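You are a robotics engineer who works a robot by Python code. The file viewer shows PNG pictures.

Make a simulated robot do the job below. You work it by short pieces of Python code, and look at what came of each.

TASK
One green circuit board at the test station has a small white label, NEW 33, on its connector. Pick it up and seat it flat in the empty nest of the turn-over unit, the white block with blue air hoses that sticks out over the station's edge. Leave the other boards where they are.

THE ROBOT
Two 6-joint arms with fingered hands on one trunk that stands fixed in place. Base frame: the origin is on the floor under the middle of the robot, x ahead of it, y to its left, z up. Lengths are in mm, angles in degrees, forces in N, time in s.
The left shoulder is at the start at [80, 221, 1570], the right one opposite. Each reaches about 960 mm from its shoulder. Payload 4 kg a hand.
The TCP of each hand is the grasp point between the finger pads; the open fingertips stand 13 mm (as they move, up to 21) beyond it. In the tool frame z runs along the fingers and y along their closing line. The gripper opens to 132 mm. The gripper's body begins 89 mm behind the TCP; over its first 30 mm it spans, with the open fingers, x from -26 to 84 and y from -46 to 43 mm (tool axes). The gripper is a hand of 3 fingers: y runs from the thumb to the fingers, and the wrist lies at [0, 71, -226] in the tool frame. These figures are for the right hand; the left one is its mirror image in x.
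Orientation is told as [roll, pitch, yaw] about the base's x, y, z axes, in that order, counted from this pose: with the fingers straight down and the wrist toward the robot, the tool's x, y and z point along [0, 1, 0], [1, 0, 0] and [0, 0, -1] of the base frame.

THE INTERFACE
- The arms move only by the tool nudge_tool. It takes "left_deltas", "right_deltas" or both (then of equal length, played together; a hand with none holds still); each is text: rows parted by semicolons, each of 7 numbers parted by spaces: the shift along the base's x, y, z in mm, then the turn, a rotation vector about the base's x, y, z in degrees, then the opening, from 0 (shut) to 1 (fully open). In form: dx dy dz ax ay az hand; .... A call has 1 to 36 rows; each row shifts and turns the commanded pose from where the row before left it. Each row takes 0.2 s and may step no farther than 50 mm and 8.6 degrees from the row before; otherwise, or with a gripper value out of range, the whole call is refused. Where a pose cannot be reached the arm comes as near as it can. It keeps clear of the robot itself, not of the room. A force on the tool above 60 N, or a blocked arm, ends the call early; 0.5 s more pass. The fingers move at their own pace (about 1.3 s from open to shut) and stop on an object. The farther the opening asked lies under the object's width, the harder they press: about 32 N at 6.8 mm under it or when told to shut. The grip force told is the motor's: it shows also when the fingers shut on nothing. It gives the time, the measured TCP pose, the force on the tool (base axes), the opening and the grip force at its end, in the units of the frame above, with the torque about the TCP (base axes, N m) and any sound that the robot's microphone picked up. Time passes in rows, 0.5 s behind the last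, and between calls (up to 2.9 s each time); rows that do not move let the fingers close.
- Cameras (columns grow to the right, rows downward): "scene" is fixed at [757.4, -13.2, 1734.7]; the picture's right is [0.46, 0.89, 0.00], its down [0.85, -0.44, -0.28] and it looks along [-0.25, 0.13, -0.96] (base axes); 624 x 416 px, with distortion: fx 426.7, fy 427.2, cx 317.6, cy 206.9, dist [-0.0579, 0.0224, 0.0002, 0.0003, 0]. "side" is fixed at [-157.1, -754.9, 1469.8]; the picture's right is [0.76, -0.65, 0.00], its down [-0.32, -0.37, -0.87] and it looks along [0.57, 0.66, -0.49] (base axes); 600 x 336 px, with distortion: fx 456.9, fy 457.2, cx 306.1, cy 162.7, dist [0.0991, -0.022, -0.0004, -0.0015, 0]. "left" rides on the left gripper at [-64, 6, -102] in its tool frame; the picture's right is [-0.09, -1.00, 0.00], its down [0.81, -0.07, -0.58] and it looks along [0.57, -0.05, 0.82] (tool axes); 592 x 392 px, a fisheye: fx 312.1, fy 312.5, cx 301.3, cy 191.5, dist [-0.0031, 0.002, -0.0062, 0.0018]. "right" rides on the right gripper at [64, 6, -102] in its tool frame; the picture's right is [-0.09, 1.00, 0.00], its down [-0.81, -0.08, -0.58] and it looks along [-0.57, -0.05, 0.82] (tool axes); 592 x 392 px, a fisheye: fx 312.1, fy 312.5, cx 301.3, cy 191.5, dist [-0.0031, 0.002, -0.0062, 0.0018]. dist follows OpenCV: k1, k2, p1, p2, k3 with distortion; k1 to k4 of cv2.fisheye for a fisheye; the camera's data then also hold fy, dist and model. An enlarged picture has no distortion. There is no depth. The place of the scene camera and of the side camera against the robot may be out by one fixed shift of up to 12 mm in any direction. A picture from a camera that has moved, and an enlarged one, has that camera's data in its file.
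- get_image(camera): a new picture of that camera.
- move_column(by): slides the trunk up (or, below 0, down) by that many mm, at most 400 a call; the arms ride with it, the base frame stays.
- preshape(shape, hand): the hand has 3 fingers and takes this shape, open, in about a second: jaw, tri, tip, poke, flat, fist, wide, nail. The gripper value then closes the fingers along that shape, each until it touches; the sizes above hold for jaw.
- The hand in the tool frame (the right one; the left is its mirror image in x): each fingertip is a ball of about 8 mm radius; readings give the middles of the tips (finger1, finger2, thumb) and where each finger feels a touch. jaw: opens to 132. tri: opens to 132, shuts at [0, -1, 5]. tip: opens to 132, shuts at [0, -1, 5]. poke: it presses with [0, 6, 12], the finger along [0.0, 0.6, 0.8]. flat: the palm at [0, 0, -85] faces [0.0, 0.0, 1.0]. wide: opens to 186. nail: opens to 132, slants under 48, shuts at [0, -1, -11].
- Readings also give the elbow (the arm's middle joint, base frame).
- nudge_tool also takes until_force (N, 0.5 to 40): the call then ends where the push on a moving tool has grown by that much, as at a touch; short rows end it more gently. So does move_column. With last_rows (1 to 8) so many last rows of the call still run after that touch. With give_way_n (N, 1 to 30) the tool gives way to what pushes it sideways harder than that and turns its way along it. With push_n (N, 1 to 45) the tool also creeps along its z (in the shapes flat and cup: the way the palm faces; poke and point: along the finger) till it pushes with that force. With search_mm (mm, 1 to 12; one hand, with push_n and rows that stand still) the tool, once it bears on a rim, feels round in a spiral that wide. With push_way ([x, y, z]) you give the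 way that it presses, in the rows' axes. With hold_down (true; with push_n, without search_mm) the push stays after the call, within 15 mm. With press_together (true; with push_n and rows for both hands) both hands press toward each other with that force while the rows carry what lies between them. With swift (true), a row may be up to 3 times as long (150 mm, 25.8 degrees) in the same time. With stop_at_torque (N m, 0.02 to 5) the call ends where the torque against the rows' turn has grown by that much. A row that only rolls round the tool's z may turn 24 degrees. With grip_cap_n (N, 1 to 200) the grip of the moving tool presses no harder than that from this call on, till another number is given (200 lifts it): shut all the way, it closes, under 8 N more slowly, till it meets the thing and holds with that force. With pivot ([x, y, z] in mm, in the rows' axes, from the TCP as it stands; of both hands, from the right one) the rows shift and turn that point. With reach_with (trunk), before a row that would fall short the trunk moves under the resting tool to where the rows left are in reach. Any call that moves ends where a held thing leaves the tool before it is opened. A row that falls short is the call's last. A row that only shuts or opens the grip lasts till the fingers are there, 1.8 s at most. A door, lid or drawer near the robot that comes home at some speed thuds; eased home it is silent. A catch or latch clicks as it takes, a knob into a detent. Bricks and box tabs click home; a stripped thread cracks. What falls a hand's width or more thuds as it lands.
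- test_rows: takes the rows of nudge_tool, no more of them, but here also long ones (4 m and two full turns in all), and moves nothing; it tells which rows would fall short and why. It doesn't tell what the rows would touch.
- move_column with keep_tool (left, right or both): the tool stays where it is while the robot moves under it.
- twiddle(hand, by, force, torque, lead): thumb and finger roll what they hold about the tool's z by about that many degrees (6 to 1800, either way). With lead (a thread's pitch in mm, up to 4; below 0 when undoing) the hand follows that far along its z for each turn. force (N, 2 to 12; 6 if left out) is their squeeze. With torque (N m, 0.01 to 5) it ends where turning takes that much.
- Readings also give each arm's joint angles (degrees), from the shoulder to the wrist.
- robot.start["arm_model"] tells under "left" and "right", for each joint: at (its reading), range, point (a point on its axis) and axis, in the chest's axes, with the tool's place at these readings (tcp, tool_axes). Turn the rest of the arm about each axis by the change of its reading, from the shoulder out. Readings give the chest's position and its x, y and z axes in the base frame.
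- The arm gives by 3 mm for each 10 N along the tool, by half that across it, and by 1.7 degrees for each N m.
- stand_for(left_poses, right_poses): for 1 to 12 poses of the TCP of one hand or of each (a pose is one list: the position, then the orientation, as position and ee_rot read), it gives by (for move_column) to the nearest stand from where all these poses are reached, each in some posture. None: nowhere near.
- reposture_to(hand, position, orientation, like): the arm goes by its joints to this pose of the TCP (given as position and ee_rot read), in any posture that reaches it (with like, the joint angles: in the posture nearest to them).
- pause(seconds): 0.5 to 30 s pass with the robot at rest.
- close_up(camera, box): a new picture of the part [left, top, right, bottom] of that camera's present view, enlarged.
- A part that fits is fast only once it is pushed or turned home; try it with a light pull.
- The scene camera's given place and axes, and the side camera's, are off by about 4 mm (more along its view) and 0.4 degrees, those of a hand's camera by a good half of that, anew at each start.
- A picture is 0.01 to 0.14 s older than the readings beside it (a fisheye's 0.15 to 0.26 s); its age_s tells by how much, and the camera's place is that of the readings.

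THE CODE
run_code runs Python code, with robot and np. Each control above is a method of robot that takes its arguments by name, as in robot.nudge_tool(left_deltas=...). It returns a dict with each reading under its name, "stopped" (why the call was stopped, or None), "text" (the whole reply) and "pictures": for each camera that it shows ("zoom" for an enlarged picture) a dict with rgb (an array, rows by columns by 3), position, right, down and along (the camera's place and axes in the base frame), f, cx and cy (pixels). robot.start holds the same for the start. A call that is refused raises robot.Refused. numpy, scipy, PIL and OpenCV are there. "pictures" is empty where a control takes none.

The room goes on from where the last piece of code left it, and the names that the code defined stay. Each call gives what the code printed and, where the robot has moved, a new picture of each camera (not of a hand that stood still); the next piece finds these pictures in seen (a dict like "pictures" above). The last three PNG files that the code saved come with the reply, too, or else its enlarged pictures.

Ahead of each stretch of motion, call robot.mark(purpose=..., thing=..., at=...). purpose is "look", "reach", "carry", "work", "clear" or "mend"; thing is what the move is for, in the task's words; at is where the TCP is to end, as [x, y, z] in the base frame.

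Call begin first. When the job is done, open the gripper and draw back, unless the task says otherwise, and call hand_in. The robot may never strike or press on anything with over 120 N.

Request:
begin()

```text
The code runs in /workdir/runs/start0.
t: 0.0
left_position: [442.2, 593.6, 969.1]
left_ee_rot: [-0.1, 0.0, 0.1]
left_wrist_force: [0.5, -0.3, -0.4]
left_wrist_torque: [0.04, 0.03, 0.01]
left_opening: 131.9
left_finger_force: 0.1
left_shape: jaw
left_fingertips: [[-12.0, 74.2, 5.2], [12.2, 74.4, 4.5], [-0.9, -74.8, 4.3]]
left_joint angles: [40.9, 32.3, 0.0, 51.3, -27.2, -113.3, -45.2]
left_elbow: [256.2, 372.0, 1274.3]
right_position: [608.4, -302.5, 971.1]
right_ee_rot: [0.0, 0.1, -0.1]
right_wrist_force: [0.0, -0.1, 0.3]
right_wrist_torque: [0.05, -0.01, 0.03]
right_opening: 132.1
right_finger_force: 0.1
right_shape: jaw
right_fingertips: [[11.7, 72.9, 5.9], [-11.8, 73.8, 5.1], [0.6, -74.6, 3.5]]
right_joint angles: [7.9, 41.9, 0.0, 34.4, -5.6, -115.8, -8.6]
right_elbow: [355.2, -259.1, 1313.9]
trunk travel left (down, up): [-823.0, 17.0]
chest position: [4.6, 1.0, 1570.3]
chest axes: [[1.0, 0.0002, -0.0031], [-0.0002, 1.0, -0.0007], [0.0031, 0.0007, 1.0]]
at 0 s; pictures: scene, right, left, side
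```

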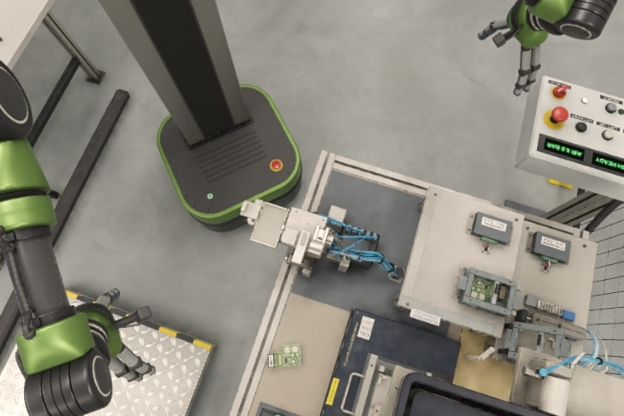

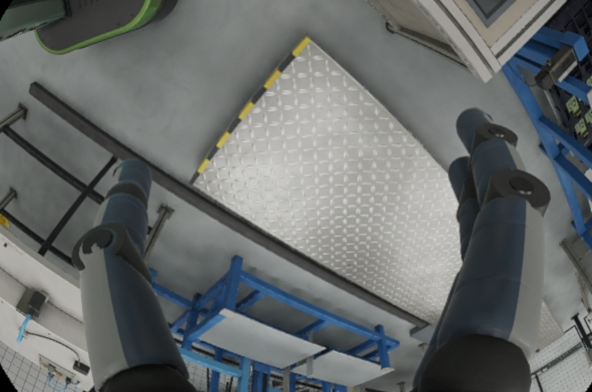

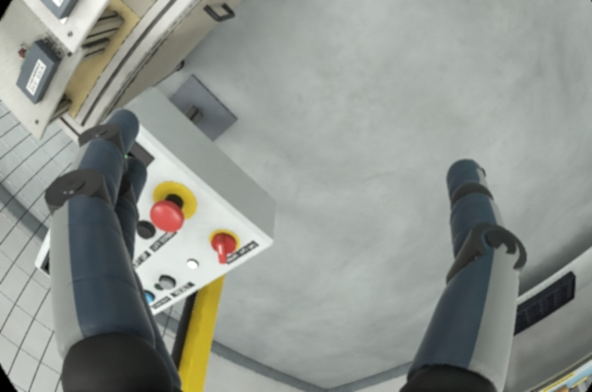

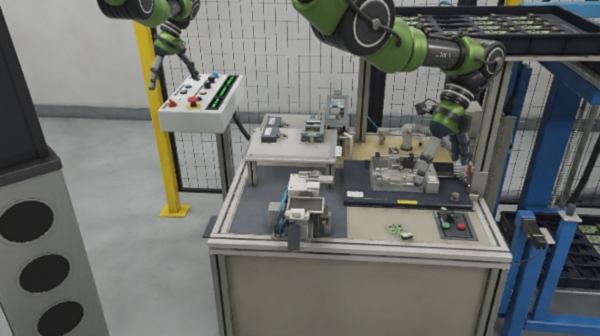

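```python
from PIL import Image
import cv2
def save(p,name): Image.fromarray(p['rgb']).save(name)
z={}
z['sb']=robot.close_up(camera='scene',box=[250,325,325,385])['pictures']['zoom']
z['sn']=robot.close_up(camera='scene',box=[230,185,350,280])['pictures']['zoom']
z['db']=robot.close_up(camera='side',box=[370,210,430,250])['pictures']['zoom']
for k in z:
    save(z[k],k+'.png'); print(k,{a:(b if a!='rgb' else b.shape) for a,b in z[k].items()})
print(robot.start.keys())
print(robot.start['arm_model'])
```

```text
sb {'position': array([ 757.4,  -13.2, 1734.7]), 'right': array([0.4578, 0.889 , 0.    ]), 'down': array([ 0.8527, -0.4391, -0.2829]), 'along': array([-0.2515,  0.1295, -0.9591]), 'f': 2879.2, 'cx': 517.4, 'cy': -799.3, 'age_s': 0.038, 'rgb': (414, 624, 3)}
sn {'position': array([ 757.4,  -13.2, 1734.7]), 'right': array([0.4578, 0.889 , 0.    ]), 'down': array([ 0.8527, -0.4391, -0.2829]), 'along': array([-0.2515,  0.1295, -0.9591]), 'f': 1855.4, 'cx': 432.6, 'cy': 95.2, 'age_s': 0.038, 'rgb': (414, 624, 3)}
db {'position': array([-157.1, -754.9, 1469.8]), 'right': array([ 0.7566, -0.6538,  0.    ]), 'down': array([-0.3185, -0.3685, -0.8734]), 'along': array([ 0.571 ,  0.6608, -0.4871]), 'f': 3807.6, 'cx': -477.9, 'cy': -391.6, 'age_s': 0.031, 'rgb': (332, 600, 3)}
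dict_keys(['stopped', 'text', 't', 'left_position', 'left_ee_rot', 'left_wrist_force', 'left_wrist_torque', 'left_opening', 'left_finger_force', 'left_shape', 'left_fingertips', 'left_joint angles', 'left_elbow', 'right_position', 'right_ee_rot', 'right_wrist_force', 'right_wrist_torque', 'right_opening', 'right_finger_force', 'right_shape', 'right_fingertips', 'right_joint angles', 'right_elbow', 'trunk travel left (down, up)', 'chest position', 'chest axes', 'pictures', 'arm_model'])
{'left': {'at': [40.89, 32.35, 0.0, 51.26, -27.21, -113.31, -45.18], 'range': [[-107.0, 107.0], [-66.0, 124.0], [0.0, 0.0], [2.0, 147.0], [-164.0, 164.0], [-115.0, 115.0], [-172.0, 172.0]], 'point': [[74.7, 219.6, 104.2], [75.1, 219.7, 0.5], [120.9, 259.1, -94.3], [251.9, 372.2, -295.3], [331.1, 440.7, -344.9], [505.9, 592.0, -370.1], [461.2, 592.1, -424.0]], 'axis': [[-0.0031, -0.0007, 1.0], [0.6547, -0.7559, 0.0015], [0.0, 0.0, 0.0], [0.6547, -0.7559, 0.0015], [-0.7516, -0.6507, 0.1084], [0.5452, -0.7052, -0.4532], [0.6384, -0.0011, 0.7697]], 'slides': [False, False, False, False, False, False, False], 'tcp': [436.5, 592.2, -596.1], 'tool_axes': [[0.001, 1.0, 0.0005], [1.0, -0.001, 0.0057], [0.0057, 0.0005, -1.0]]}, 'right': {'at': [7.93, 41.9, 0.0, 34.42, -5.65, -115.83, -8.58], 'range': [[-107.0, 107.0], [-66.0, 124.0], [0.0, 0.0], [2.0, 147.0], [-164.0, 164.0], [-115.0, 115.0], [-172.0, 172.0]], 'point': [[74.7, -222.1, 103.8], [75.1, -222.0, 0.2], [149.7, -232.3, -83.3], [351.9, -260.3, -252.7], [448.5, -273.7, -315.2], [672.5, -304.8, -369.5], [627.7, -304.8, -423.4]], 'axis': [[0.0031, 0.0007, -1.0], [-0.138, -0.9904, -0.0012], [0.0, 0.0, 0.0], [-0.138, -0.9904, -0.0012], [0.9631, -0.1339, -0.2336], [-0.1146, -0.9889, 0.0945], [-0.639, 0.0005, -0.7692]], 'slides': [False, False, False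, False, False, False, False], 'tcp': [602.9, -304.6, -595.5], 'tool_axes': [[-0.0001, 1.0, 0.0007], [1.0, 0.0001, 0.0049], [0.0049, 0.0007, -1.0]]}}
at 0 s; pictures: sb.png, sn.png, db.png
```

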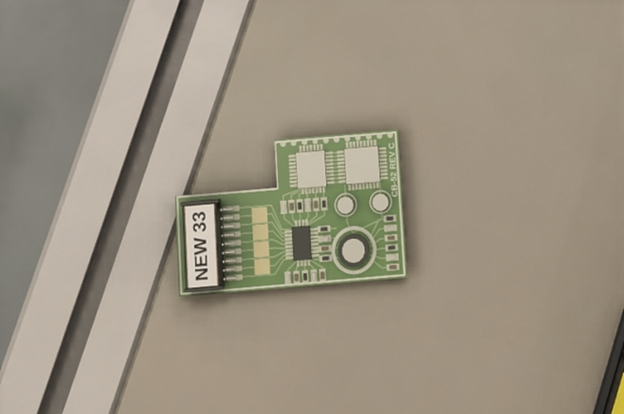

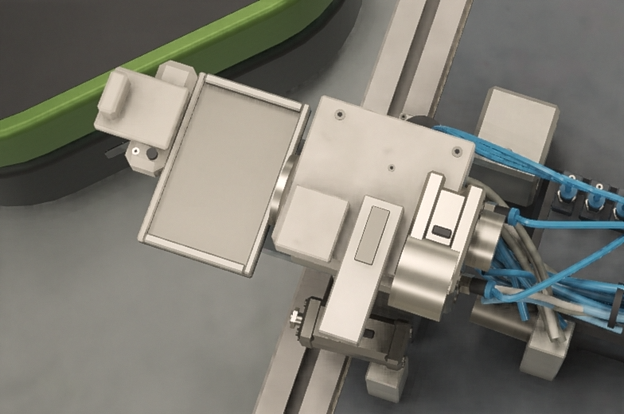

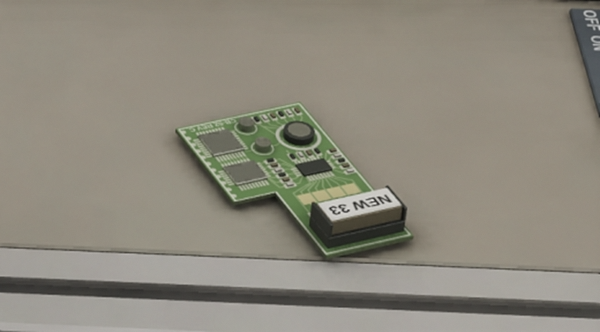

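```python
z['sn2']=robot.close_up(camera='scene',box=[236,194,306,254])['pictures']['zoom']
z['dn']=robot.close_up(camera='side',box=[255,165,355,260])['pictures']['zoom']
z['dn2']=robot.close_up(camera='side',box=[270,200,330,255])['pictures']['zoom']
for k in ['sn2','dn','dn2']:
    save(z[k],k+'.png'); print(k,{a:(b if a!='rgb' else b.shape) for a,b in z[k].items()})
```

```text
sn2 {'position': array([ 757.4,  -13.2, 1734.7]), 'right': array([0.4578, 0.889 , 0.    ]), 'down': array([ 0.8527, -0.4391, -0.2829]), 'along': array([-0.2515,  0.1295, -0.9591]), 'f': 2935.8, 'cx': 633.2, 'cy': 89.0, 'age_s': 0.038, 'rgb': (414, 624, 3)}
dn {'position': array([-157.1, -754.9, 1469.8]), 'right': array([ 0.7566, -0.6538,  0.    ]), 'down': array([-0.3185, -0.3685, -0.8734]), 'along': array([ 0.571 ,  0.6608, -0.4871]), 'f': 1604.1, 'cx': 303.7, 'cy': -8.2, 'age_s': 0.031, 'rgb': (332, 600, 3)}
dn2 {'position': array([-157.1, -754.9, 1469.8]), 'right': array([ 0.7566, -0.6538,  0.    ]), 'down': array([-0.3185, -0.3685, -0.8734]), 'along': array([ 0.571 ,  0.6608, -0.4871]), 'f': 2776.0, 'cx': 336.8, 'cy': -226.5, 'age_s': 0.031, 'rgb': (332, 600, 3)}
at 0 s; pictures: sn2.png, dn.png, dn2.png
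```

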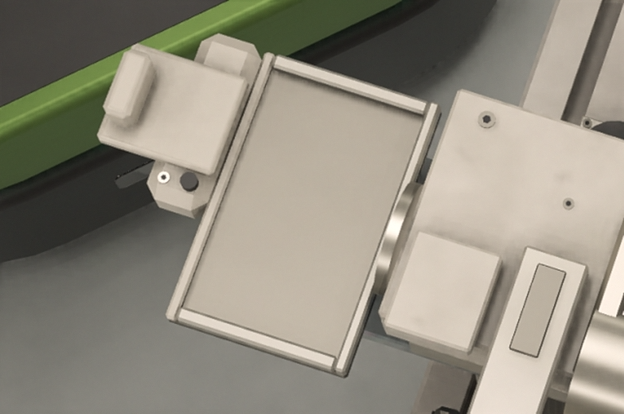

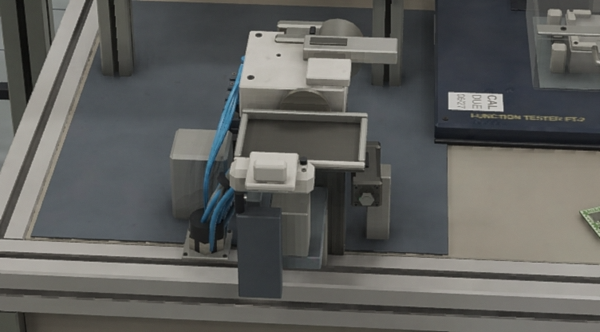

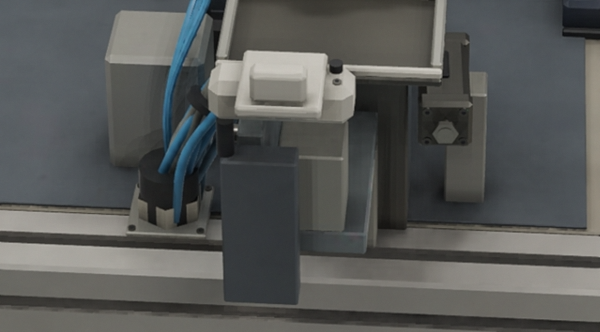

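```python
z['dn3']=robot.close_up(camera='side',box=[280,190,330,222])['pictures']['zoom']
z['so']=robot.close_up(camera='scene',box=[450,255,530,325])['pictures']['zoom']
z['sw']=robot.close_up(camera='scene',box=[220,180,450,416])['pictures']['zoom']
for k in ['dn3','so','sw']:
    save(z[k],k+'.png'); print(k,{a:(b if a!='rgb' else b.shape) for a,b in z[k].items()})
```

```text
dn3 {'position': array([-157.1, -754.9, 1469.8]), 'right': array([ 0.7566, -0.6538,  0.    ]), 'down': array([-0.3185, -0.3685, -0.8734]), 'along': array([ 0.571 ,  0.6608, -0.4871]), 'f': 4749.7, 'cx': 311.5, 'cy': -283.6, 'age_s': 0.031, 'rgb': (332, 600, 3)}
so {'position': array([ 757.4,  -13.2, 1734.7]), 'right': array([0.4578, 0.889 , 0.    ]), 'down': array([ 0.8527, -0.4391, -0.2829]), 'along': array([-0.2515,  0.1295, -0.9591]), 'f': 2467.3, 'cx': -697.3, 'cy': -279.5, 'age_s': 0.038, 'rgb': (414, 624, 3)}
sw {'position': array([ 757.4,  -13.2, 1734.7]), 'right': array([0.4578, 0.889 , 0.    ]), 'down': array([ 0.8527, -0.4391, -0.2829]), 'along': array([-0.2515,  0.1295, -0.9591]), 'f': 737.6, 'cx': 281.3, 'cy': 46.5, 'age_s': 0.038, 'rgb': (414, 624, 3)}
at 0 s; pictures: dn3.png, so.png, sw.png
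```

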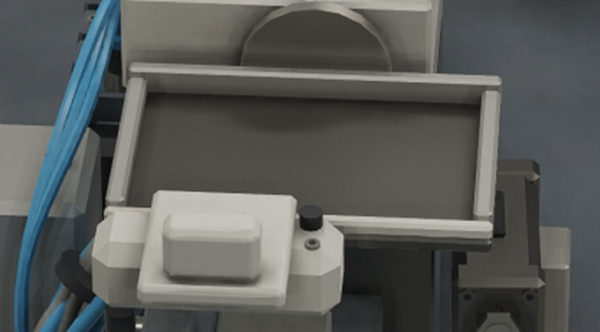

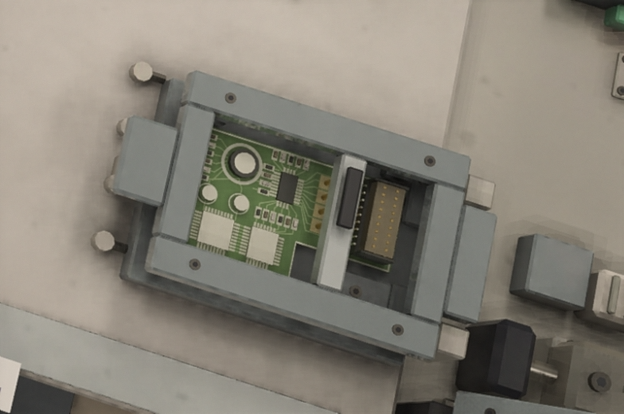

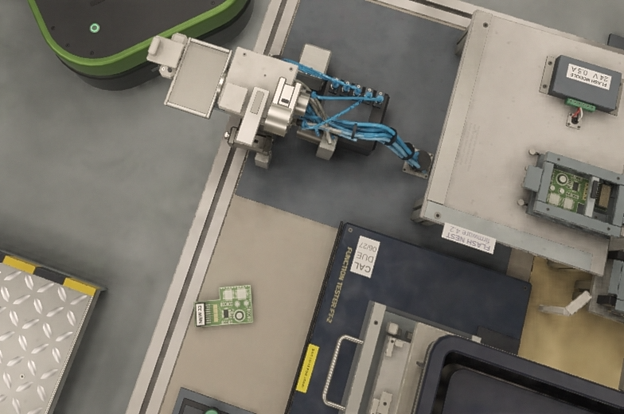

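```python
np.set_printoptions(precision=1,suppress=True)
def ray(p,uv):
    d=p['along']+p['right']*(uv[0]-p['cx'])/p['f']+p['down']*(uv[1]-p['cy'])/p['f']
    return p['position'],d/np.linalg.norm(d)
def tri(*rs):
    A=np.zeros((3,3));b=np.zeros(3)
    for o,d in rs:
        M=np.eye(3)-np.outer(d,d);A+=M;b+=M@o
    x=np.linalg.solve(A,b)
    return x,[np.linalg.norm(np.cross(x-o,d)) for o,d in rs]
def onz(r,zz):
    o,d=r;return o+d*(zz-o[2])/d[2]
def proj(p,X):
    v=np.array(X)-p['position'];w=v@p['along']
    return np.array([p['cx']+p['f']*(v@p['right'])/w,p['cy']+p['f']*(v@p['down'])/w])
B={'A':((177,196),(326,255)),'B':((181,294),(412,236)),'C':((406,276),(300,103)),'D':((397,131),(176,129)),'E':((275,141),(235,203)),'F':((276,189),(276,194)),
'l1':((186,206),(332,224)),'l2':((189,287),(402,207)),'l3':((218,285),(387,188)),'l4':((215,204),(319,203)),'cap':((353,250),(298,129))}
P={}
for k,(a,b) in B.items():
    P[k],e=tri(ray(z['sb'],a),ray(z['db'],b));print(k,P[k],np.array(e))
for a,b in ['AB','BC','CD','DE','EF','FA']: print(a,b,np.linalg.norm(P[a]-P[b]), np.degrees(np.arctan2(*(P[b]-P[a])[[1,0]])))
N={'n1':((434,104),(131,66)),'n2':((343,375),(500,79)),'n3':((171,319),(490,226))}
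for k,(a,b) in N.items():
    P[k],e=tri(ray(z['sn2'],a),ray(z['dn3'],b));print(k,P[k],np.array(e))
for a,b in [('n1','n2'),('n2','n3')]: print(a,b,np.linalg.norm(P[a]-P[b]), np.degrees(np.arctan2(*(P[b]-P[a])[[1,0]])))
for k in ['sn2','dn3','sb','db']:
    im=cv2.resize(z[k]['rgb'],None,fx=2,fy=2,interpolation=cv2.INTER_CUBIC)
    if k in('sn2','dn3','db'): Image.fromarray(im).save(k+'x2.png')
```

```text
A [ 744.4 -144.9  625. ] [2.6 2.6]
B [ 775.4 -158.   625.1] [2.5 2.5]
C [807.  -82.8 625.3] [2.8 2.8]
D [760.7 -63.2 624.9] [3. 3.]
E [ 743.6 -104.8  624.4] [2.6 2.6]
F [ 758.5 -111.5  624.7] [2.9 2.9]
l1 [ 749.1 -142.4  634.6] [2.5 2.5]
l2 [ 774.4 -153.   635.5] [2.5 2.5]
l3 [ 778.5 -143.4  636.1] [2.6 2.6]
l4 [ 753.4 -132.8  636. ] [2.3 2.3]
cap [790.  -95.5 628.9] [3. 3.]
A B 33.67940263957671 -22.882298254129267
B C 81.55674484673818 67.23441207958753
C D 50.29742420780107 157.07888314864343
D E 45.018449290898396 -112.34167862703168
E F 16.404758739411506 -24.02133833708169
F A 36.25145583839481 -112.9452883070129
n1 [482.6  54.  790.8] [2. 2.]
n2 [551.4 -12.7 790.5] [2.2 2.2]
n3 [508.2 -55.2 787.1] [1.8 1.8]
n1 n2 95.82833977112249 -44.0947010789092
n2 n3 60.71197138986019 -135.45845057468262
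at 0 s; pictures: sn2x2.png, dn3x2.png, dbx2.png
```

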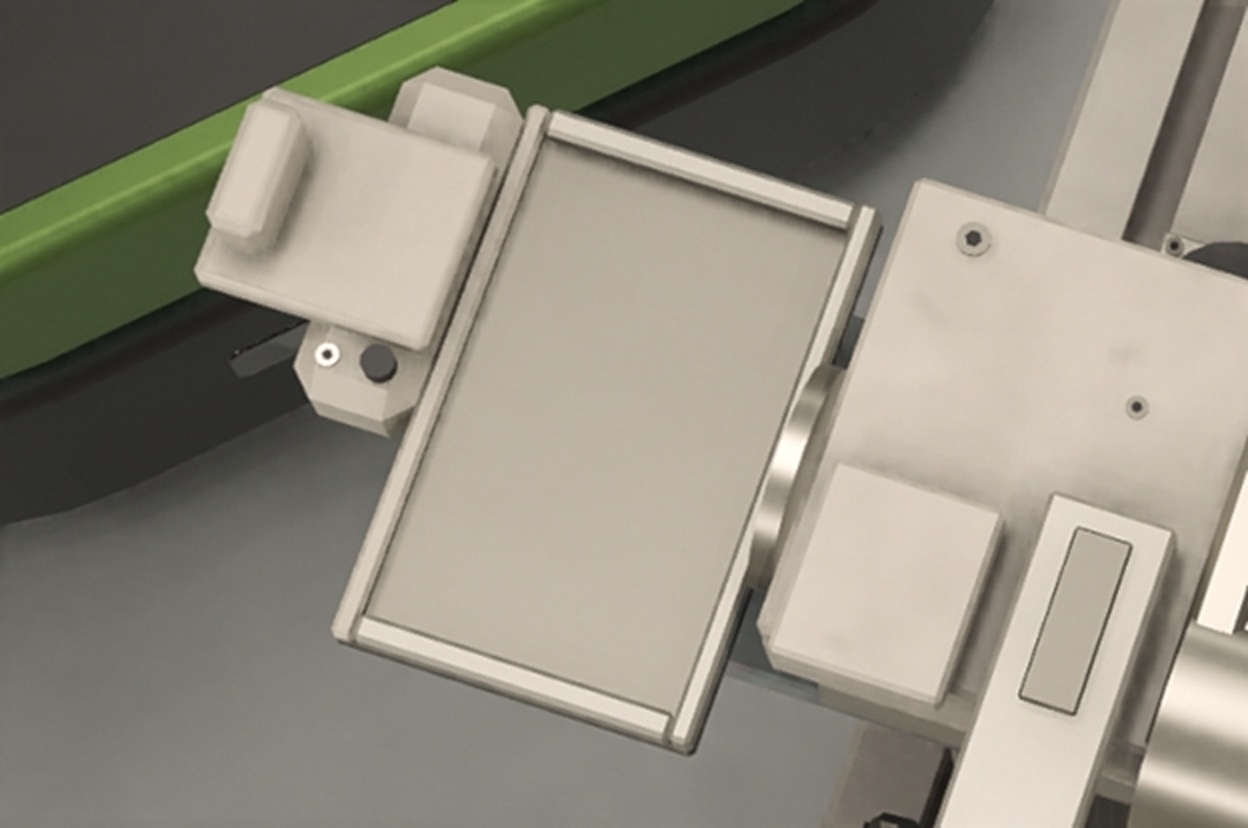

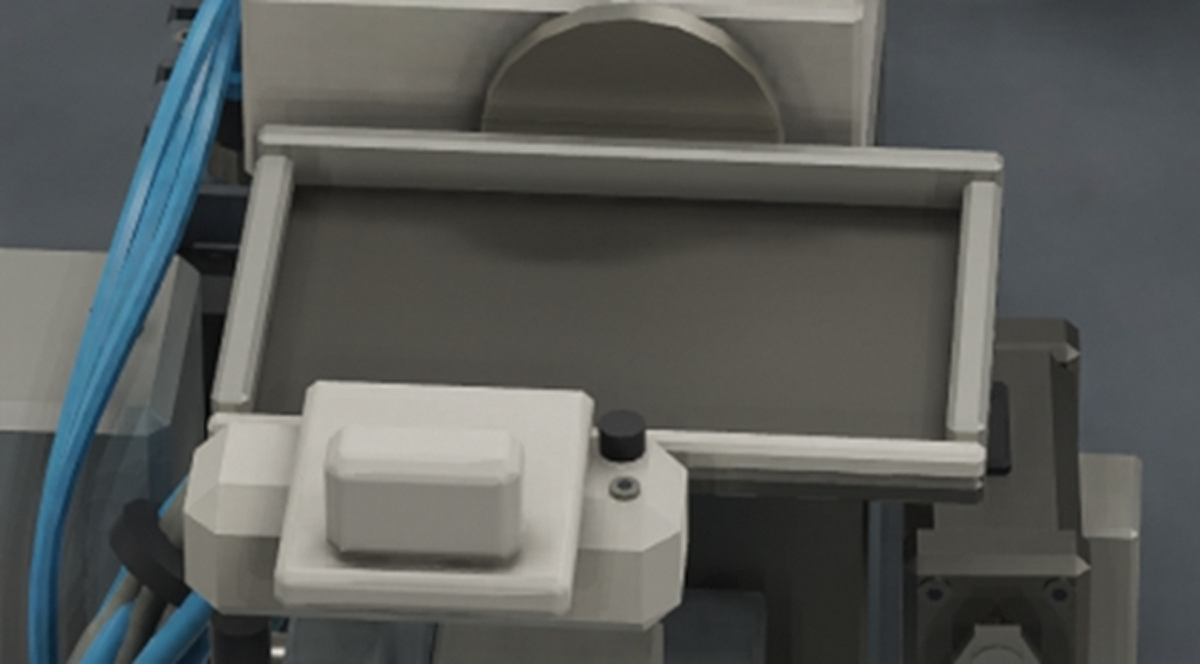

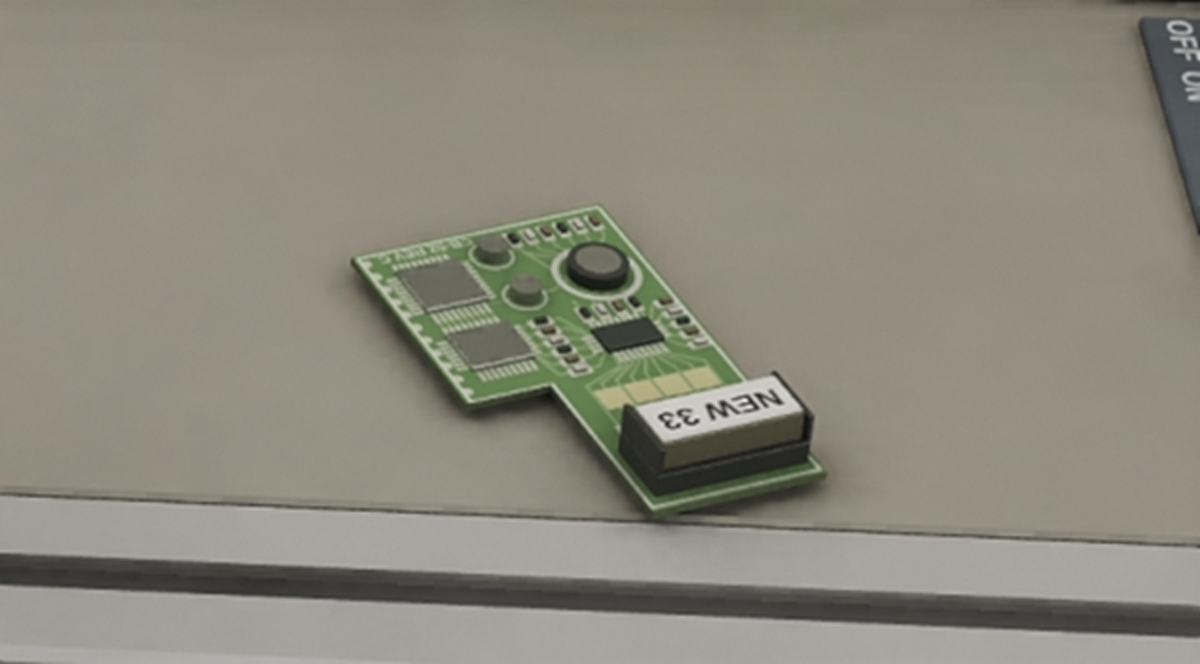

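```python
def h(a): return (a[0]/2-0.25,a[1]/2-0.25)
M={'rimFL':((868,212),(266,130)),'rimFR':((683,738),(995,157)),'rimNR':((342,632),(978,450)),'rimNL':((538,110),(214,420)),
'knob':((378,362),(622,420)),'screw':((327,354),(624,486)),'blkA':((492,160),(315,384)),'blkB':((428,343),(588,394)),
'endR_far':((668,718),(982,184)),'endR_near':((362,626),(965,430)),'disc':((788,460),(632,8))}
for k,(a,b) in M.items():
    P[k],e=tri(ray(z['sn2'],h(a)),ray(z['dn3'],h(b)));print(k,P[k],np.array(e))
for k,(a,b) in {'body1':((320,97),(249,32)),'scr1':((340,114),(250,77)),'scr2':((457,152),(258,37)),'bar1':((322,335),(396,52)),'bar2':((401,207),(306,37)),'cube':((301,186),(308,78))}.items():
    P[k],e=tri(ray(z['sn'],a),ray(z['dn'],b));print(k,P[k],np.array(e))
# floor depth from the side view: far inner wall
for a,b in [('rimFL','rimFR'),('rimNL','rimNR'),('rimFL','rimNL'),('rimFR','rimNR')]: print(a,b,np.linalg.norm(P[a]-P[b]), np.degrees(np.arctan2(*(P[b]-P[a])[[1,0]])))
for pk,pl in [(67.3,135.5),(-112.7,-44.5),(67.3,-44.5),(-22.7,45.5)]:
    r=robot.stand_for(right_poses=[[764,-143,637,0,0,pk],[764,-143,760,0,0,pk],[600,-80,880,0,0,(pk+pl)/2],[525,-18,795,0,0,pl],[525,-18,880,0,0,pl]])
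    print(pk,pl,r['text'])
```

```text
rimFL [483.1  53.7 791.1] [2.1 2.1]
rimFR [549.8 -12.6 791.5] [1.7 1.7]
rimNR [507.6 -55.  787.8] [1.5 1.5]
rimNL [440.6  12.1 787.2] [1.7 1.7]
knob [470.9 -30.2 795.9] [1.6 1.6]
screw [464.9 -37.4 792.7] [1.5 1.5]
blkA [447.8   1.2 795.2] [1.5 1.5]
blkB [471.9 -21.9 795.1] [1.1 1.1]
endR_far [545.7 -13.8 789.9] [1.2 1.2]
endR_near [508.4 -51.6 788.6] [1.5 1.5]
disc [519.7  22.9 809.4] [2.6 2.6]
body1 [497.6  59.3 851.2] [4.6 4.6]
scr1 [499.9  66.  807.7] [2. 2.]
scr2 [545.2 111.1 805.7] [2.2 2.2]
bar1 [600.3   7.1 817.6] [2.8 2.8]
bar2 [560.9  70.7 818. ] [1.8 1.8]
cube [527.1  30.2 813. ] [1.1 1.1]
rimFL rimFR 94.11456971755528 -44.84223676264873
rimNL rimNR 94.78252209359914 -45.06416462557693
rimFL rimNL 59.61588081769943 -135.5816185029947
rimFR rimNR 59.96636871074216 -134.93924331571424
67.3 135.5 by: None
-112.7 -44.5 by: None
67.3 -44.5 by: None
-22.7 45.5 by: None
at 0 s; pictures: scene, side
```

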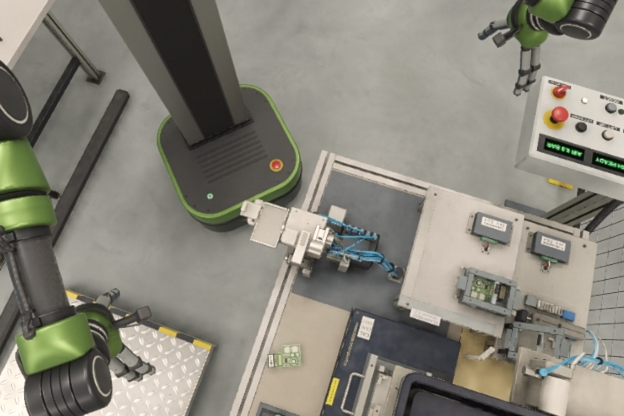

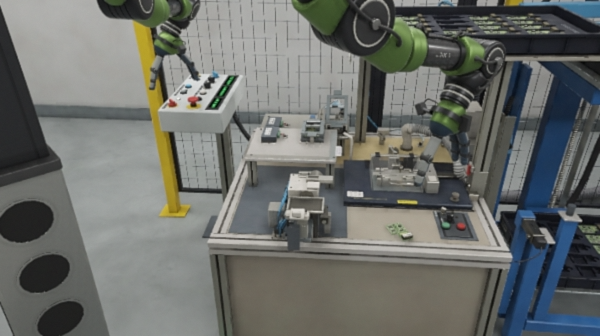

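```python
from scipy.spatial.transform import Rotation as Rot
from scipy.optimize import least_squares
AM=robot.start['arm_model']
R0=np.array([[0,1,0],[1,0,0],[0,0,-1.]]).T
def Rtool(rpy): return Rot.from_euler('xyz',rpy,degrees=True).as_matrix()@R0
def fk(q,side='right',chest=np.array([4.6,1,1570.3]),full=False):
    m=AM[side];R=np.eye(3);t=np.zeros(3);pts=[]
    for i in range(7):
        ax=np.array(m['axis'][i]);p=np.array(m['point'][i]);pts.append(R@p+t+chest)
        if np.linalg.norm(ax)<.5: continue
        Ri=Rot.from_rotvec(ax/np.linalg.norm(ax)*np.radians(q[i]-m['at'][i])).as_matrix()
        t=t+R@(p-Ri@p);R=R@Ri
    o=(R@np.array(m['tcp'])+t+chest, R@np.array(m['tool_axes']).T)
    return o+(pts,) if full else o
idx=[0,1,3,4,5,6]
def ik(pos,Rm,q0,by=0,side='right'):
    rg=np.array(AM[side]['range'])[idx];ch=np.array([4.6,1,1570.3+by])
    def f(x):
        q=np.zeros(7);q[idx]=x;p,R=fk(q,side,ch)
        return np.r_[p-pos,200*Rot.from_matrix(R@Rm.T).as_rotvec()]
    s=least_squares(f,np.clip(np.array(q0)[idx],rg[:,0]+.01,rg[:,1]-.01),bounds=(rg[:,0],rg[:,1]),max_nfev=60)
    q=np.zeros(7);q[idx]=s.x;return q,np.linalg.norm(s.fun)
for nm,pos,yaws in [('pick',[764,-143,637],[67.3,-112.7,-22.7,157.3]),('place',[520,-20,795],[135.5,-44.5,45.5,-134.5]),('place2',[475,25,795],[135.5,-44.5])]:
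    for y in yaws:
        print(nm,y,robot.stand_for(right_poses=[pos+[0,0,y]])['text'], robot.stand_for(left_poses=[pos+[0,0,y]])['text'])
```

```text
pick 67.3 by: None by: None
pick -112.7 by: -700.0 by: None
pick -22.7 by: None by: None
pick 157.3 by: -700.0 by: None
place 135.5 by: -200.0 by: -200.0
place -44.5 by: -200.0 by: None
place 45.5 by: None by: -200.0
place -134.5 by: -200.0 by: -300.0
place2 135.5 by: -200.0 by: -200.0
place2 -44.5 by: -200.0 by: -100.0
at 0 s; pictures: scene, side
```

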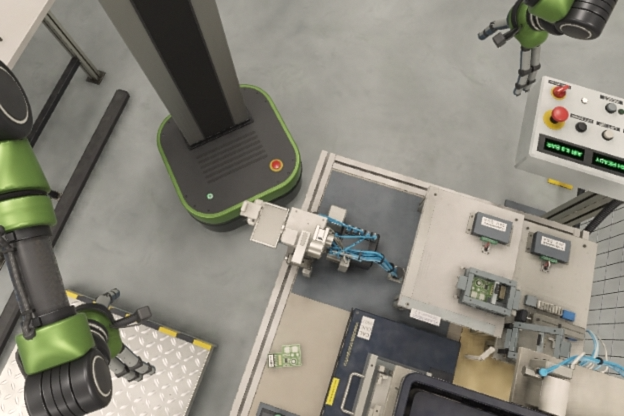

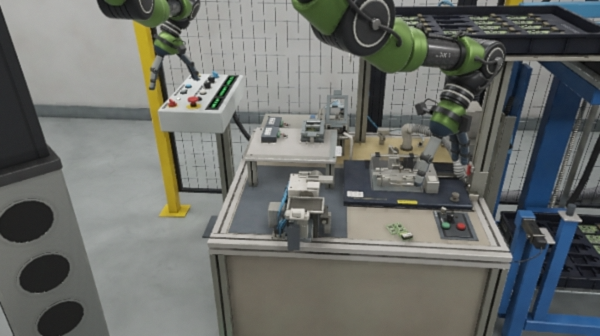

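```python
qs=np.array(robot.start['right_joint angles'])
print(fk(qs))
def best(pos,Rm,by,side='right'):
    out=[]
    for q0 in [[0,40,0,50,0,-80,0],[0,30,0,70,60,-70,-90],[0,30,0,70,-60,-70,90],[0,30,0,70,40,-50,-150],[0,30,0,70,-40,-50,150],[0,30,0,70,120,70,0],[0,30,0,70,-120,70,0]]:
        q,e=ik(np.array(pos),Rm,q0,by,side)
        if e<1 and not any(np.abs(q-o).max()<2 for o in out): out.append(q)
    return out
for nm,pos,y in [('pick',[764,-143,637],-112.7),('pick',[764,-143,637],67.3),('pick',[764,-143,637],157.3),('place',[525,-18,795],-44.5),('place',[525,-18,795],-134.5),('place',[475,25,795],-224.5)]:
    for by in [-200,-300,-400,-450,-500,-550,-600,-700]:
        print(nm,y,by,best(pos,Rtool([0,0,y]),by))
```

```text
(array([ 607.6, -303.1,  974.7]), array([[-0.,  1.,  0.],
       [ 1.,  0.,  0.],
       [ 0.,  0., -1.]]))
pick -112.7 -200 []
pick -112.7 -300 []
pick -112.7 -400 []
pick -112.7 -450 [array([ -1.1,  51.4,   0. ,  35.7,  38. , -72.8, 106.9]), array([  -1.1,   51.4,    0. ,   35.7, -142. ,   72.8,  -73.1])]
pick -112.7 -500 [array([ -1.1,  50.2,   0. ,  46.3,  36.6, -80.3, 112.8]), array([  -1.1,   50.2,    0. ,   46.3, -143.4,   80.3,  -67.2])]
pick -112.7 -550 [array([ -1.1,  51.1,   0. ,  53. ,  36.1, -86.4, 117.3]), array([  -1.1,   51.1,    0. ,   53. , -143.9,   86.4,  -62.7])]
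pick -112.7 -600 [array([ -1.1,  53.2,   0. ,  57.3,  36. , -91.6, 121.1]), array([  -1.1,   53.2,    0. ,   57.3, -144. ,   91.6,  -58.9])]
pick -112.7 -700 [array([  -1.1,   60.2,    0. ,   60.8,   36.6, -100. ,  127.3]), array([  -1.1,   60.2,    0. ,   60.8, -143.4,  100.1,  -52.7])]
pick 67.3 -200 []
pick 67.3 -300 []
pick 67.3 -400 []
pick 67.3 -450 []
pick 67.3 -500 []
pick 67.3 -550 []
pick 67.3 -600 []
pick 67.3 -700 []
pick 157.3 -200 []
pick 157.3 -300 []
pick 157.3 -400 [array([  -9.7,   44.5,    0. ,   40.2,  -25.7,  -52.5, -137.8]), array([ -9.7,  44.5,   0. ,  40.3, 154.3,  52.5,  42.2])]
pick 157.3 -450 [array([  -9.7,   43. ,    0. ,   51.5,  -23.1,  -61.4, -142.6]), array([ -9.7,  42.9,   0. ,  51.5, 156.9,  61.4,  37.4])]
pick 157.3 -500 [array([  -9.7,   43.4,    0. ,   59. ,  -21.7,  -68.7, -145.9]), array([ -9.7,  43.4,   0. ,  59.1, 158.3,  68.8,  34.1])]
pick 157.3 -550 [array([  -9.7,   45.1,    0. ,   64.3,  -20.8,  -75.3, -148.6]), array([ -9.7,  45.1,   0. ,  64.4, 159.1,  75.3,  31.4])]
pick 157.3 -600 [array([  -9.7,   47.7,    0. ,   68. ,  -20.4,  -81.1, -150.9]), array([ -9.7,  47.7,   0. ,  68. , 159.6,  81.2,  29.1])]
pick 157.3 -700 [array([  -9.7,   55.3,    0. ,   71. ,  -20.1,  -91.1, -154.5]), array([ -9.7,  55.3,   0. ,  71. , 159.9,  91.1,  25.5])]
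place -44.5 -200 [array([ -17.2,   21.7,    0. ,   71.7,   37.2, -110.7,   69.9]), array([ -17.2,   21.7,    0. ,   71.8, -142.8,  110.7, -110.1])]
place -44.5 -300 []
place -44.5 -400 []
place -44.5 -450 []
place -44.5 -500 []
place -44.5 -550 []
place -44.5 -600 []
place -44.5 -700 []
place -134.5 -200 [array([-21.1,   6.4,   0. ,  92.8,  17.3, -63.1, 152.8]), array([ -21.1,    6.4,    0. ,   92.9, -162.7,   63.1,  -27.2])]
place -134.5 -300 [array([-21.1,   9.3,   0. , 106.1,  15.7, -78.7, 157.7]), array([ -21. ,    9.3,    0. ,  106.1, -164. ,   78.7,  -22.5])]
place -134.5 -400 [array([-21.1,  16.4,   0. , 115.1,  15.5, -94.1, 162. ])]
place -134.5 -450 [array([ -21.1,   21.3,    0. ,  117.9,   15.7, -101.6,  164.1]), array([ -21. ,   21.3,    0. ,  117.9, -164. ,  101.6,  -15.9])]
place -134.5 -500 [array([ -21.1,   27.1,    0. ,  119.6,   16.3, -108.8,  166.2]), array([ -21.1,   27.1,    0. ,  119.7, -163.7,  108.8,  -13.8])]
place -134.5 -550 []
place -134.5 -600 []
place -134.5 -700 []
place -224.5 -200 [array([-40.7,  11.1,   0. ,  86.8, -39.8, -93.1, -98.9]), array([-40.7,  11.1,   0. ,  86.9, 140.2,  93.1,  81.1])]
place -224.5 -300 [array([ -40.6,   13.7,    0. ,  100.3,  -41.5, -105.3, -109.5]), array([-40.6,  13.7,   0. , 100.3, 138.5, 105.3,  70.5])]
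place -224.5 -400 []
place -224.5 -450 []
place -224.5 -500 []
place -224.5 -550 []
place -224.5 -600 []
place -224.5 -700 []
at 0 s; pictures: none, as the robot has not moved
```

```python
z['sp']=robot.close_up(camera='scene',box=[440,0,624,230])['pictures']['zoom']
z['dp']=robot.close_up(camera='side',box=[120,0,290,160])['pictures']['zoom']
save(z['sp'],'sp.png');save(z['dp'],'dp.png')
S=robot.start['pictures']
print({k:{a:b for a,b in v.items() if a!='rgb'} for k,v in S.items()})
Image.fromarray(cv2.resize(S['left']['rgb'],None,fx=2,fy=2,interpolation=cv2.INTER_CUBIC)).save('l0.png')
```

```text
{'scene': {'position': array([ 757.4,  -13.2, 1734.7]), 'right': array([0.5, 0.9, 0. ]), 'down': array([ 0.9, -0.4, -0.3]), 'along': array([-0.3,  0.1, -1. ]), 'f': 426.7, 'cx': 317.6, 'cy': 206.9, 'fy': 427.2, 'dist': array([-0.1,  0. ,  0. ,  0. ,  0. ]), 'model': 'radial', 'age_s': 0.038}, 'right': {'position': array([ 616.6, -240.6, 1072.8]), 'right': array([ 1. , -0.1, -0. ]), 'down': array([-0.1, -0.8,  0.6]), 'along': array([-0.1, -0.6, -0.8]), 'f': 312.1, 'cx': 301.3, 'cy': 191.5, 'fy': 312.5, 'dist': array([-0.,  0., -0.,  0.]), 'model': 'fisheye', 'age_s': 0.253}, 'left': {'position': array([ 448.3,  532.2, 1072.3]), 'right': array([-1. , -0.1,  0. ]), 'down': array([-0.1,  0.8,  0.6]), 'along': array([-0.1,  0.6, -0.8]), 'f': 312.1, 'cx': 301.3, 'cy': 191.5, 'fy': 312.5, 'dist': array([-0.,  0., -0.,  0.]), 'model': 'fisheye', 'age_s': 0.207}, 'side': {'position': array([-157.1, -754.9, 1469.8]), 'right': array([ 0.8, -0.7,  0. ]), 'down': array([-0.3, -0.4, -0.9]), 'along': array([ 0.6,  0.7, -0.5]), 'f': 456.9, 'cx': 306.1, 'cy': 162.7, 'fy': 457.2, 'dist': array([ 0.1, -0. , -0. , -0. ,  0. ]), 'model': 'radial', 'age_s': 0.031}}
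at 0 s; pictures: sp.png, dp.png, l0.png
```

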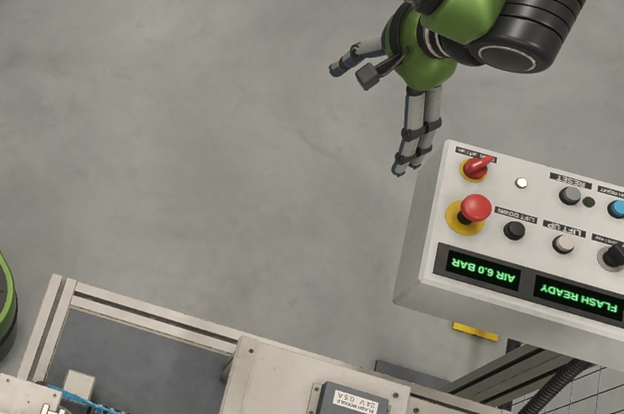

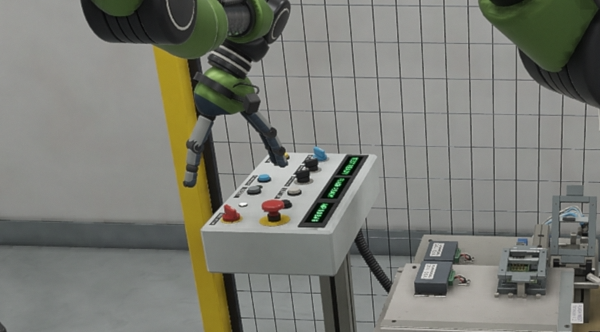

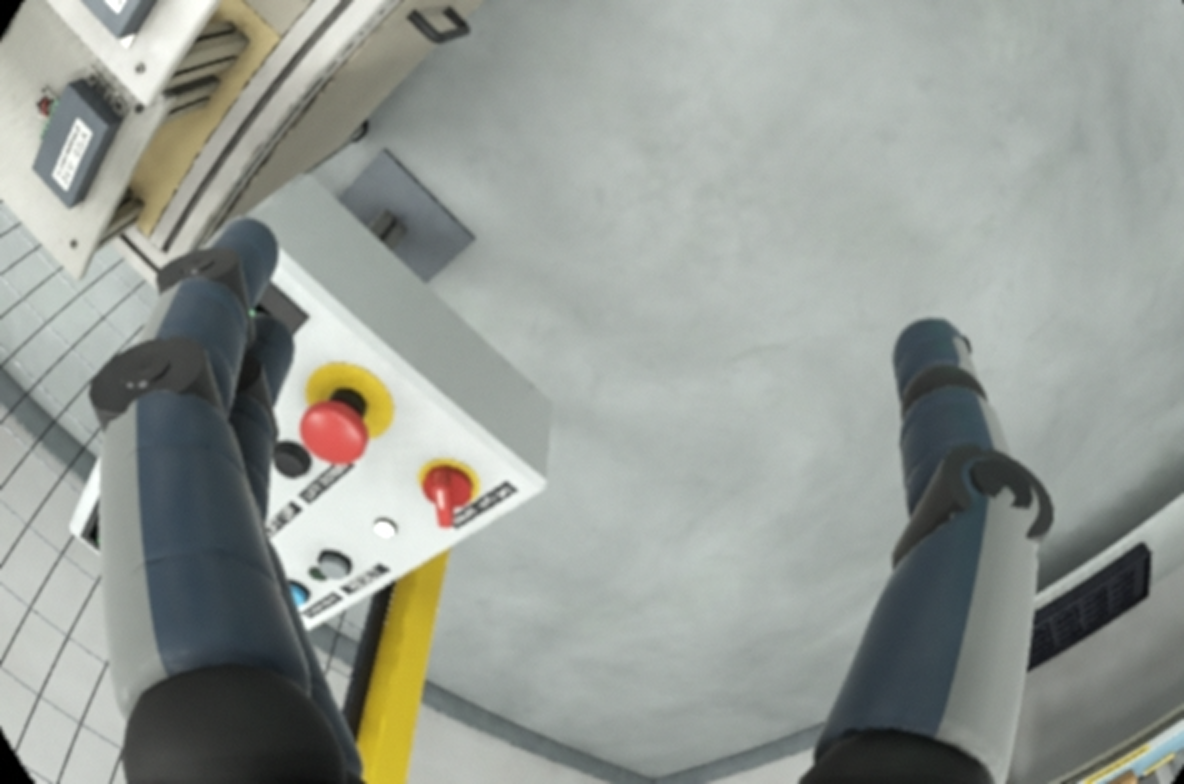

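```python
for k,(a,b) in {'pan1':((446,141),(202,231)),'pan2':((417,279),(333,236)),'estop':((476,207),(273,205)),'thumbtip':((336,70),(189,181)),'ftip':((399,169),(280,162))}.items():
    P[k],e=tri(ray(z['sp'],a),ray(z['dp'],b));print(k,P[k],np.array(e))
lp=np.array(robot.start['left_position']);Rl=Rtool(robot.start['left_ee_rot'])
for t in robot.start['left_fingertips']: print(lp+Rl@np.array(t))
print('station corner',onz(ray(z['sp'],(54,274)),625), onz(ray(z['sp'],(240,335)),625))
print('edge',onz(ray(z['sb'],(0,385)),625),onz(ray(z['sb'],(130,0)),625))
ql=np.array(robot.start['left_joint angles'])
print(fk(ql,'left',full=True)[2])
```

```text
pan1 [464.8 787.6 804.1] [5.3 5.3]
pan2 [626.1 619.7 806.4] [1.2 1.2]
estop [578.4 731.  841.2] [4.9 4.9]
thumbtip [375.3 582.1 974.2] [5.2 5.2]
ftip [522.4 572.8 973.1] [5.8 5.8]
[516.4 581.7 963.9]
[516.6 605.9 964.6]
[367.4 592.6 964.8]
station corner [325.6 225.7 625. ] [552.4 438.3 625. ]
edge [ 774.9 -230.8  625. ] [ 675.7 -133.   625. ]
[array([  79.3,  220.6, 1674.5]), array([  79.7,  220.7, 1570.8]), array([ 125.4,  260.1, 1475.9]), array([ 256.3,  373.1, 1274.8]), array([ 335.5,  441.6, 1225.2]), array([ 510.2,  592.9, 1199.9]), array([ 465.5,  593. , 1146. ])]
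at 0 s; pictures: none, as the robot has not moved
```

```python
for uv in [(585,0),(565,45),(545,68),(520,72),(480,65)]:
    for zz in (1200,1170):
        X=onz(ray(z['sp'],uv),zz);print(uv,X,'clear',((465+788+626+620)/2-X[0]-X[1])/2**.5)
def path_q(wps,by,q):
    for p,y in wps:
        q,e=ik(np.array(p,float),Rtool([0,0,y]),q,by);print(by,p,y,q,round(e,1), fk(q,chest=np.array([4.6,1,1570.3+by]),full=True)[2][3])
    return q
q=qs
q=path_q([([608+(755-608)*s,-302+(302-135)*s,971+(1180-971)*s],-112.7*s) for s in np.linspace(0,1,9)],0,q)
q=path_q([([757,-135,zz],-112.7) for zz in (730,680,650,625)],-450,q)
```

```text
(585, 0) [ 531.2  636.5 1200. ] clear 57.85100283429599
(585, 0) [ 518.5  673.  1170. ] clear 41.04998990933248
(565, 45) [ 560.9  590.9 1200. ] clear 69.04186414549609
(565, 45) [ 549.9  624.8 1170. ] clear 52.86872823443955
(545, 68) [ 571.8  561.  1200. ] clear 82.50993574965656
(545, 68) [ 561.4  593.2 1170. ] clear 67.09244253193222
(520, 72) [ 565.4  539.6 1200. ] clear 102.23253418035986
(520, 72) [ 554.6  570.6 1170. ] clear 87.92160156282469
(480, 65) [ 544.1  513.6 1200. ] clear 135.62972537796318
(480, 65) [ 532.1  543.2 1170. ] clear 123.19258317734977
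0 [np.float64(608.0), np.float64(-302.0), np.float64(971.0)] -0.0 [   7.7   43.1    0.    31.5   -5.5 -114.4   -8.2] 0.0 [ 361.7 -259.1 1323.3]
0 [np.float64(626.375), np.float64(-281.125), np.float64(997.125)] -14.0875 [   7.2   47.7    0.    27.     4.8 -115.     7.4] 2.7 [ 380.7 -258.8 1346.9]
0 [np.float64(644.75), np.float64(-260.25), np.float64(1023.25)] -28.175 [   6.6   50.     0.    27.    15.  -115.    23.3] 4.2 [ 389.8 -256.8 1359.3]
0 [np.float64(663.125), np.float64(-239.375), np.float64(1049.375)] -42.2625 [   5.9   48.9    0.    33.8   24.8 -115.    40.6] 3.0 [ 386.2 -252.6 1353.4]
0 [np.float64(681.5), np.float64(-218.5), np.float64(1075.5)] -56.35 [   5.    47.3    0.    41.5   32.9 -112.8   57.9] 0.0 [ 380.7 -247.4 1345.2]
0 [np.float64(699.875), np.float64(-197.625), np.float64(1101.625)] -70.4375 [   3.9   47.2    0.    46.1   38.2 -107.5   73.9] 0.0 [ 380.6 -241.1 1344.4]
0 [np.float64(718.25), np.float64(-176.75), np.float64(1127.75)] -84.525 [   2.3   47.2    0.    50.4   40.4 -101.    89.1] 0.0 [ 381.2 -233.1 1344.7]
0 [np.float64(736.625), np.float64(-155.875), np.float64(1153.875)] -98.6125 [  0.4  47.7   0.   53.8  39.6 -93.8 103.7] 0.0 [ 383.4 -223.1 1347.3]
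0 [np.float64(755.0), np.float64(-135.0), np.float64(1180.0)] -112.7 [ -1.8  48.9   0.   56.   35.8 -86.6 118.3] 0.0 [ 387.7 -211.  1353.5]
-450 [757, -135, 730] -112.7 [ -1.8  49.3   0.   55.1  35.8 -86.3 118.1] 0.0 [ 389.3 -211.   905.9]
-450 [757, -135, 680] -112.7 [ -1.8  48.4   0.   48.6  36.4 -80.2 113.6] 0.0 [ 385.8 -211.1  900.8]
-450 [757, -135, 650] -112.7 [ -1.8  48.6   0.   43.1  37.  -76.  110.5] 0.0 [ 386.7 -211.1  902.2]
-450 [757, -135, 625] -112.7 [ -1.8  49.6   0.   37.   37.9 -72.  107.2] 0.0 [ 390.4 -211.   907.5]
at 0 s; pictures: none, as the robot has not moved
```

```python
a=robot.close_up(camera='right',box=[85,145,175,225])['pictures']['zoom'];save(a,'t1.png')
a=robot.close_up(camera='right',box=[435,95,535,195])['pictures']['zoom'];save(a,'t2.png')
a=robot.close_up(camera='side',box=[140,45,215,95])['pictures']['zoom'];save(a,'t3.png')
```

```text
at 0 s; pictures: t1.png, t2.png, t3.png
```

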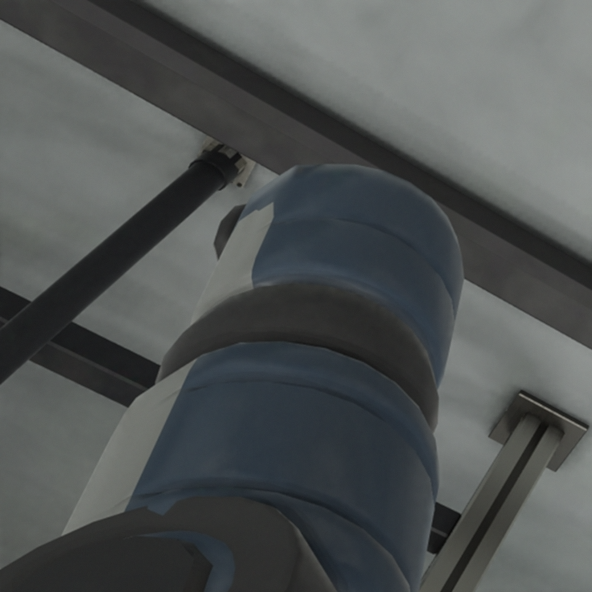

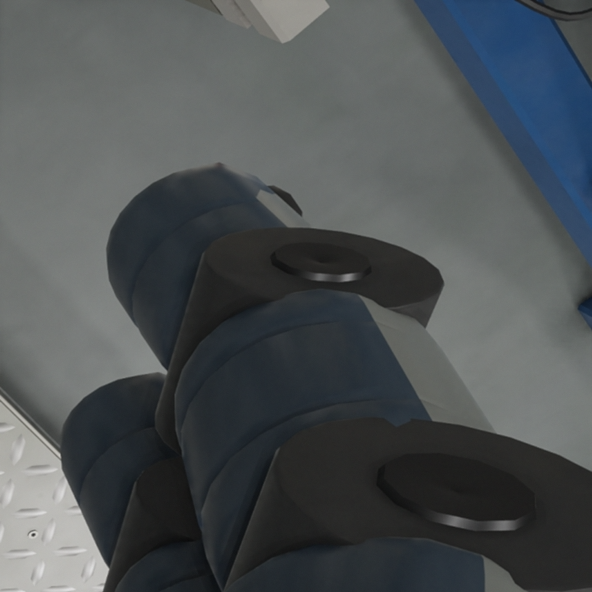

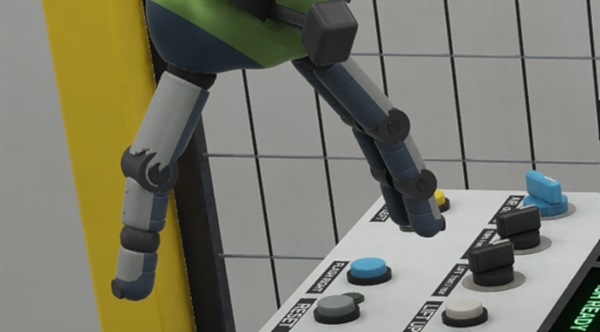

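```python
def rows_from(poses,hands,p0,Rp):
    out=[]
    for (p,R),hh in zip(poses,hands):
        d=np.array(p)-p0;rv=np.degrees(Rot.from_matrix(R@Rp.T).as_rotvec())
        out.append(' '.join('%.3f'%v for v in list(d)+list(rv)+[hh]));p0=np.array(p,float);Rp=R
    return '; '.join(out)
def ease(n,a=0.25):
    t=(np.arange(n)+.5)/n;v=np.minimum(1,np.minimum(t,1-t)/a);return np.cumsum(v)/v.sum()
def cur(r): return np.array(r['right_position'],float),Rtool(r['right_ee_rot'])
def show(r):
    for k in ['stopped','t','right_position','right_ee_rot','right_wrist_force','right_wrist_torque','right_opening','right_finger_force','right_fingertips','right_joint angles','left_position','left_wrist_force','chest position']: print(k,r.get(k))
    ex=[l for l in r['text'].split('\n') if any(w in l.lower() for w in ['touch','sound','short','hear'])]
    print(ex)
p0,Rp=cur(robot.start)
ss=ease(18,0.22)
tgt=np.array([757,-135,1160.])
poses=[(np.r_[p0[:2]+(tgt[:2]-p0[:2])*s,p0[2]+(tgt[2]-p0[2])*s**2],Rtool([0,0,-112.7*s])) for s in ss]
rows1=rows_from(poses,[1-0.72*s for s in ss],p0,Rp)
print(rows1)
print(robot.test_rows(right_deltas=rows1)['text'])
```

```text
1.336 1.506 0.015 -0.001 -0.100 -0.913 0.994; 4.009 4.519 0.229 0.000 0.000 -3.040 0.974; 6.682 7.531 0.993 0.000 0.000 -5.067 0.942; 9.354 10.544 2.673 0.000 0.000 -7.094 0.896; 10.584 11.930 4.830 0.000 0.000 -8.027 0.845; 10.584 11.930 6.746 0.000 0.000 -8.027 0.794; 10.584 11.930 8.663 0.000 0.000 -8.027 0.743; 10.584 11.930 10.579 0.000 0.000 -8.027 0.691; 10.584 11.930 12.496 0.000 0.000 -8.027 0.640; 10.584 11.930 14.412 0.000 0.000 -8.027 0.589; 10.584 11.930 16.329 0.000 0.000 -8.027 0.537; 10.584 11.930 18.245 0.000 0.000 -8.027 0.486; 10.584 11.930 20.162 0.000 0.000 -8.027 0.435; 10.584 11.930 22.078 0.000 0.000 -8.027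 0.384; 9.354 10.544 21.109 0.000 0.000 -7.094 0.338; 6.682 7.531 15.994 0.000 0.000 -5.067 0.306; 4.009 4.519 9.963 0.000 0.000 -3.040 0.286; 1.336 1.506 3.382 0.000 0.000 -1.013 0.280
right hand would fall short: row 5, 7 (row 5: the arm is stretched; short by 12.0 mm and 5.0 degrees; another posture of the arm reaches the last pose; with reach_with the robot looks for a place from which the rows are in reach)
right fingertips at the last pose, as now bent (base frame): [[738.0, -210.0, 1156.0], [716.0, -200.0, 1156.0], [785.0, -68.0, 1157.0]]
at 0 s; pictures: scene, side
```

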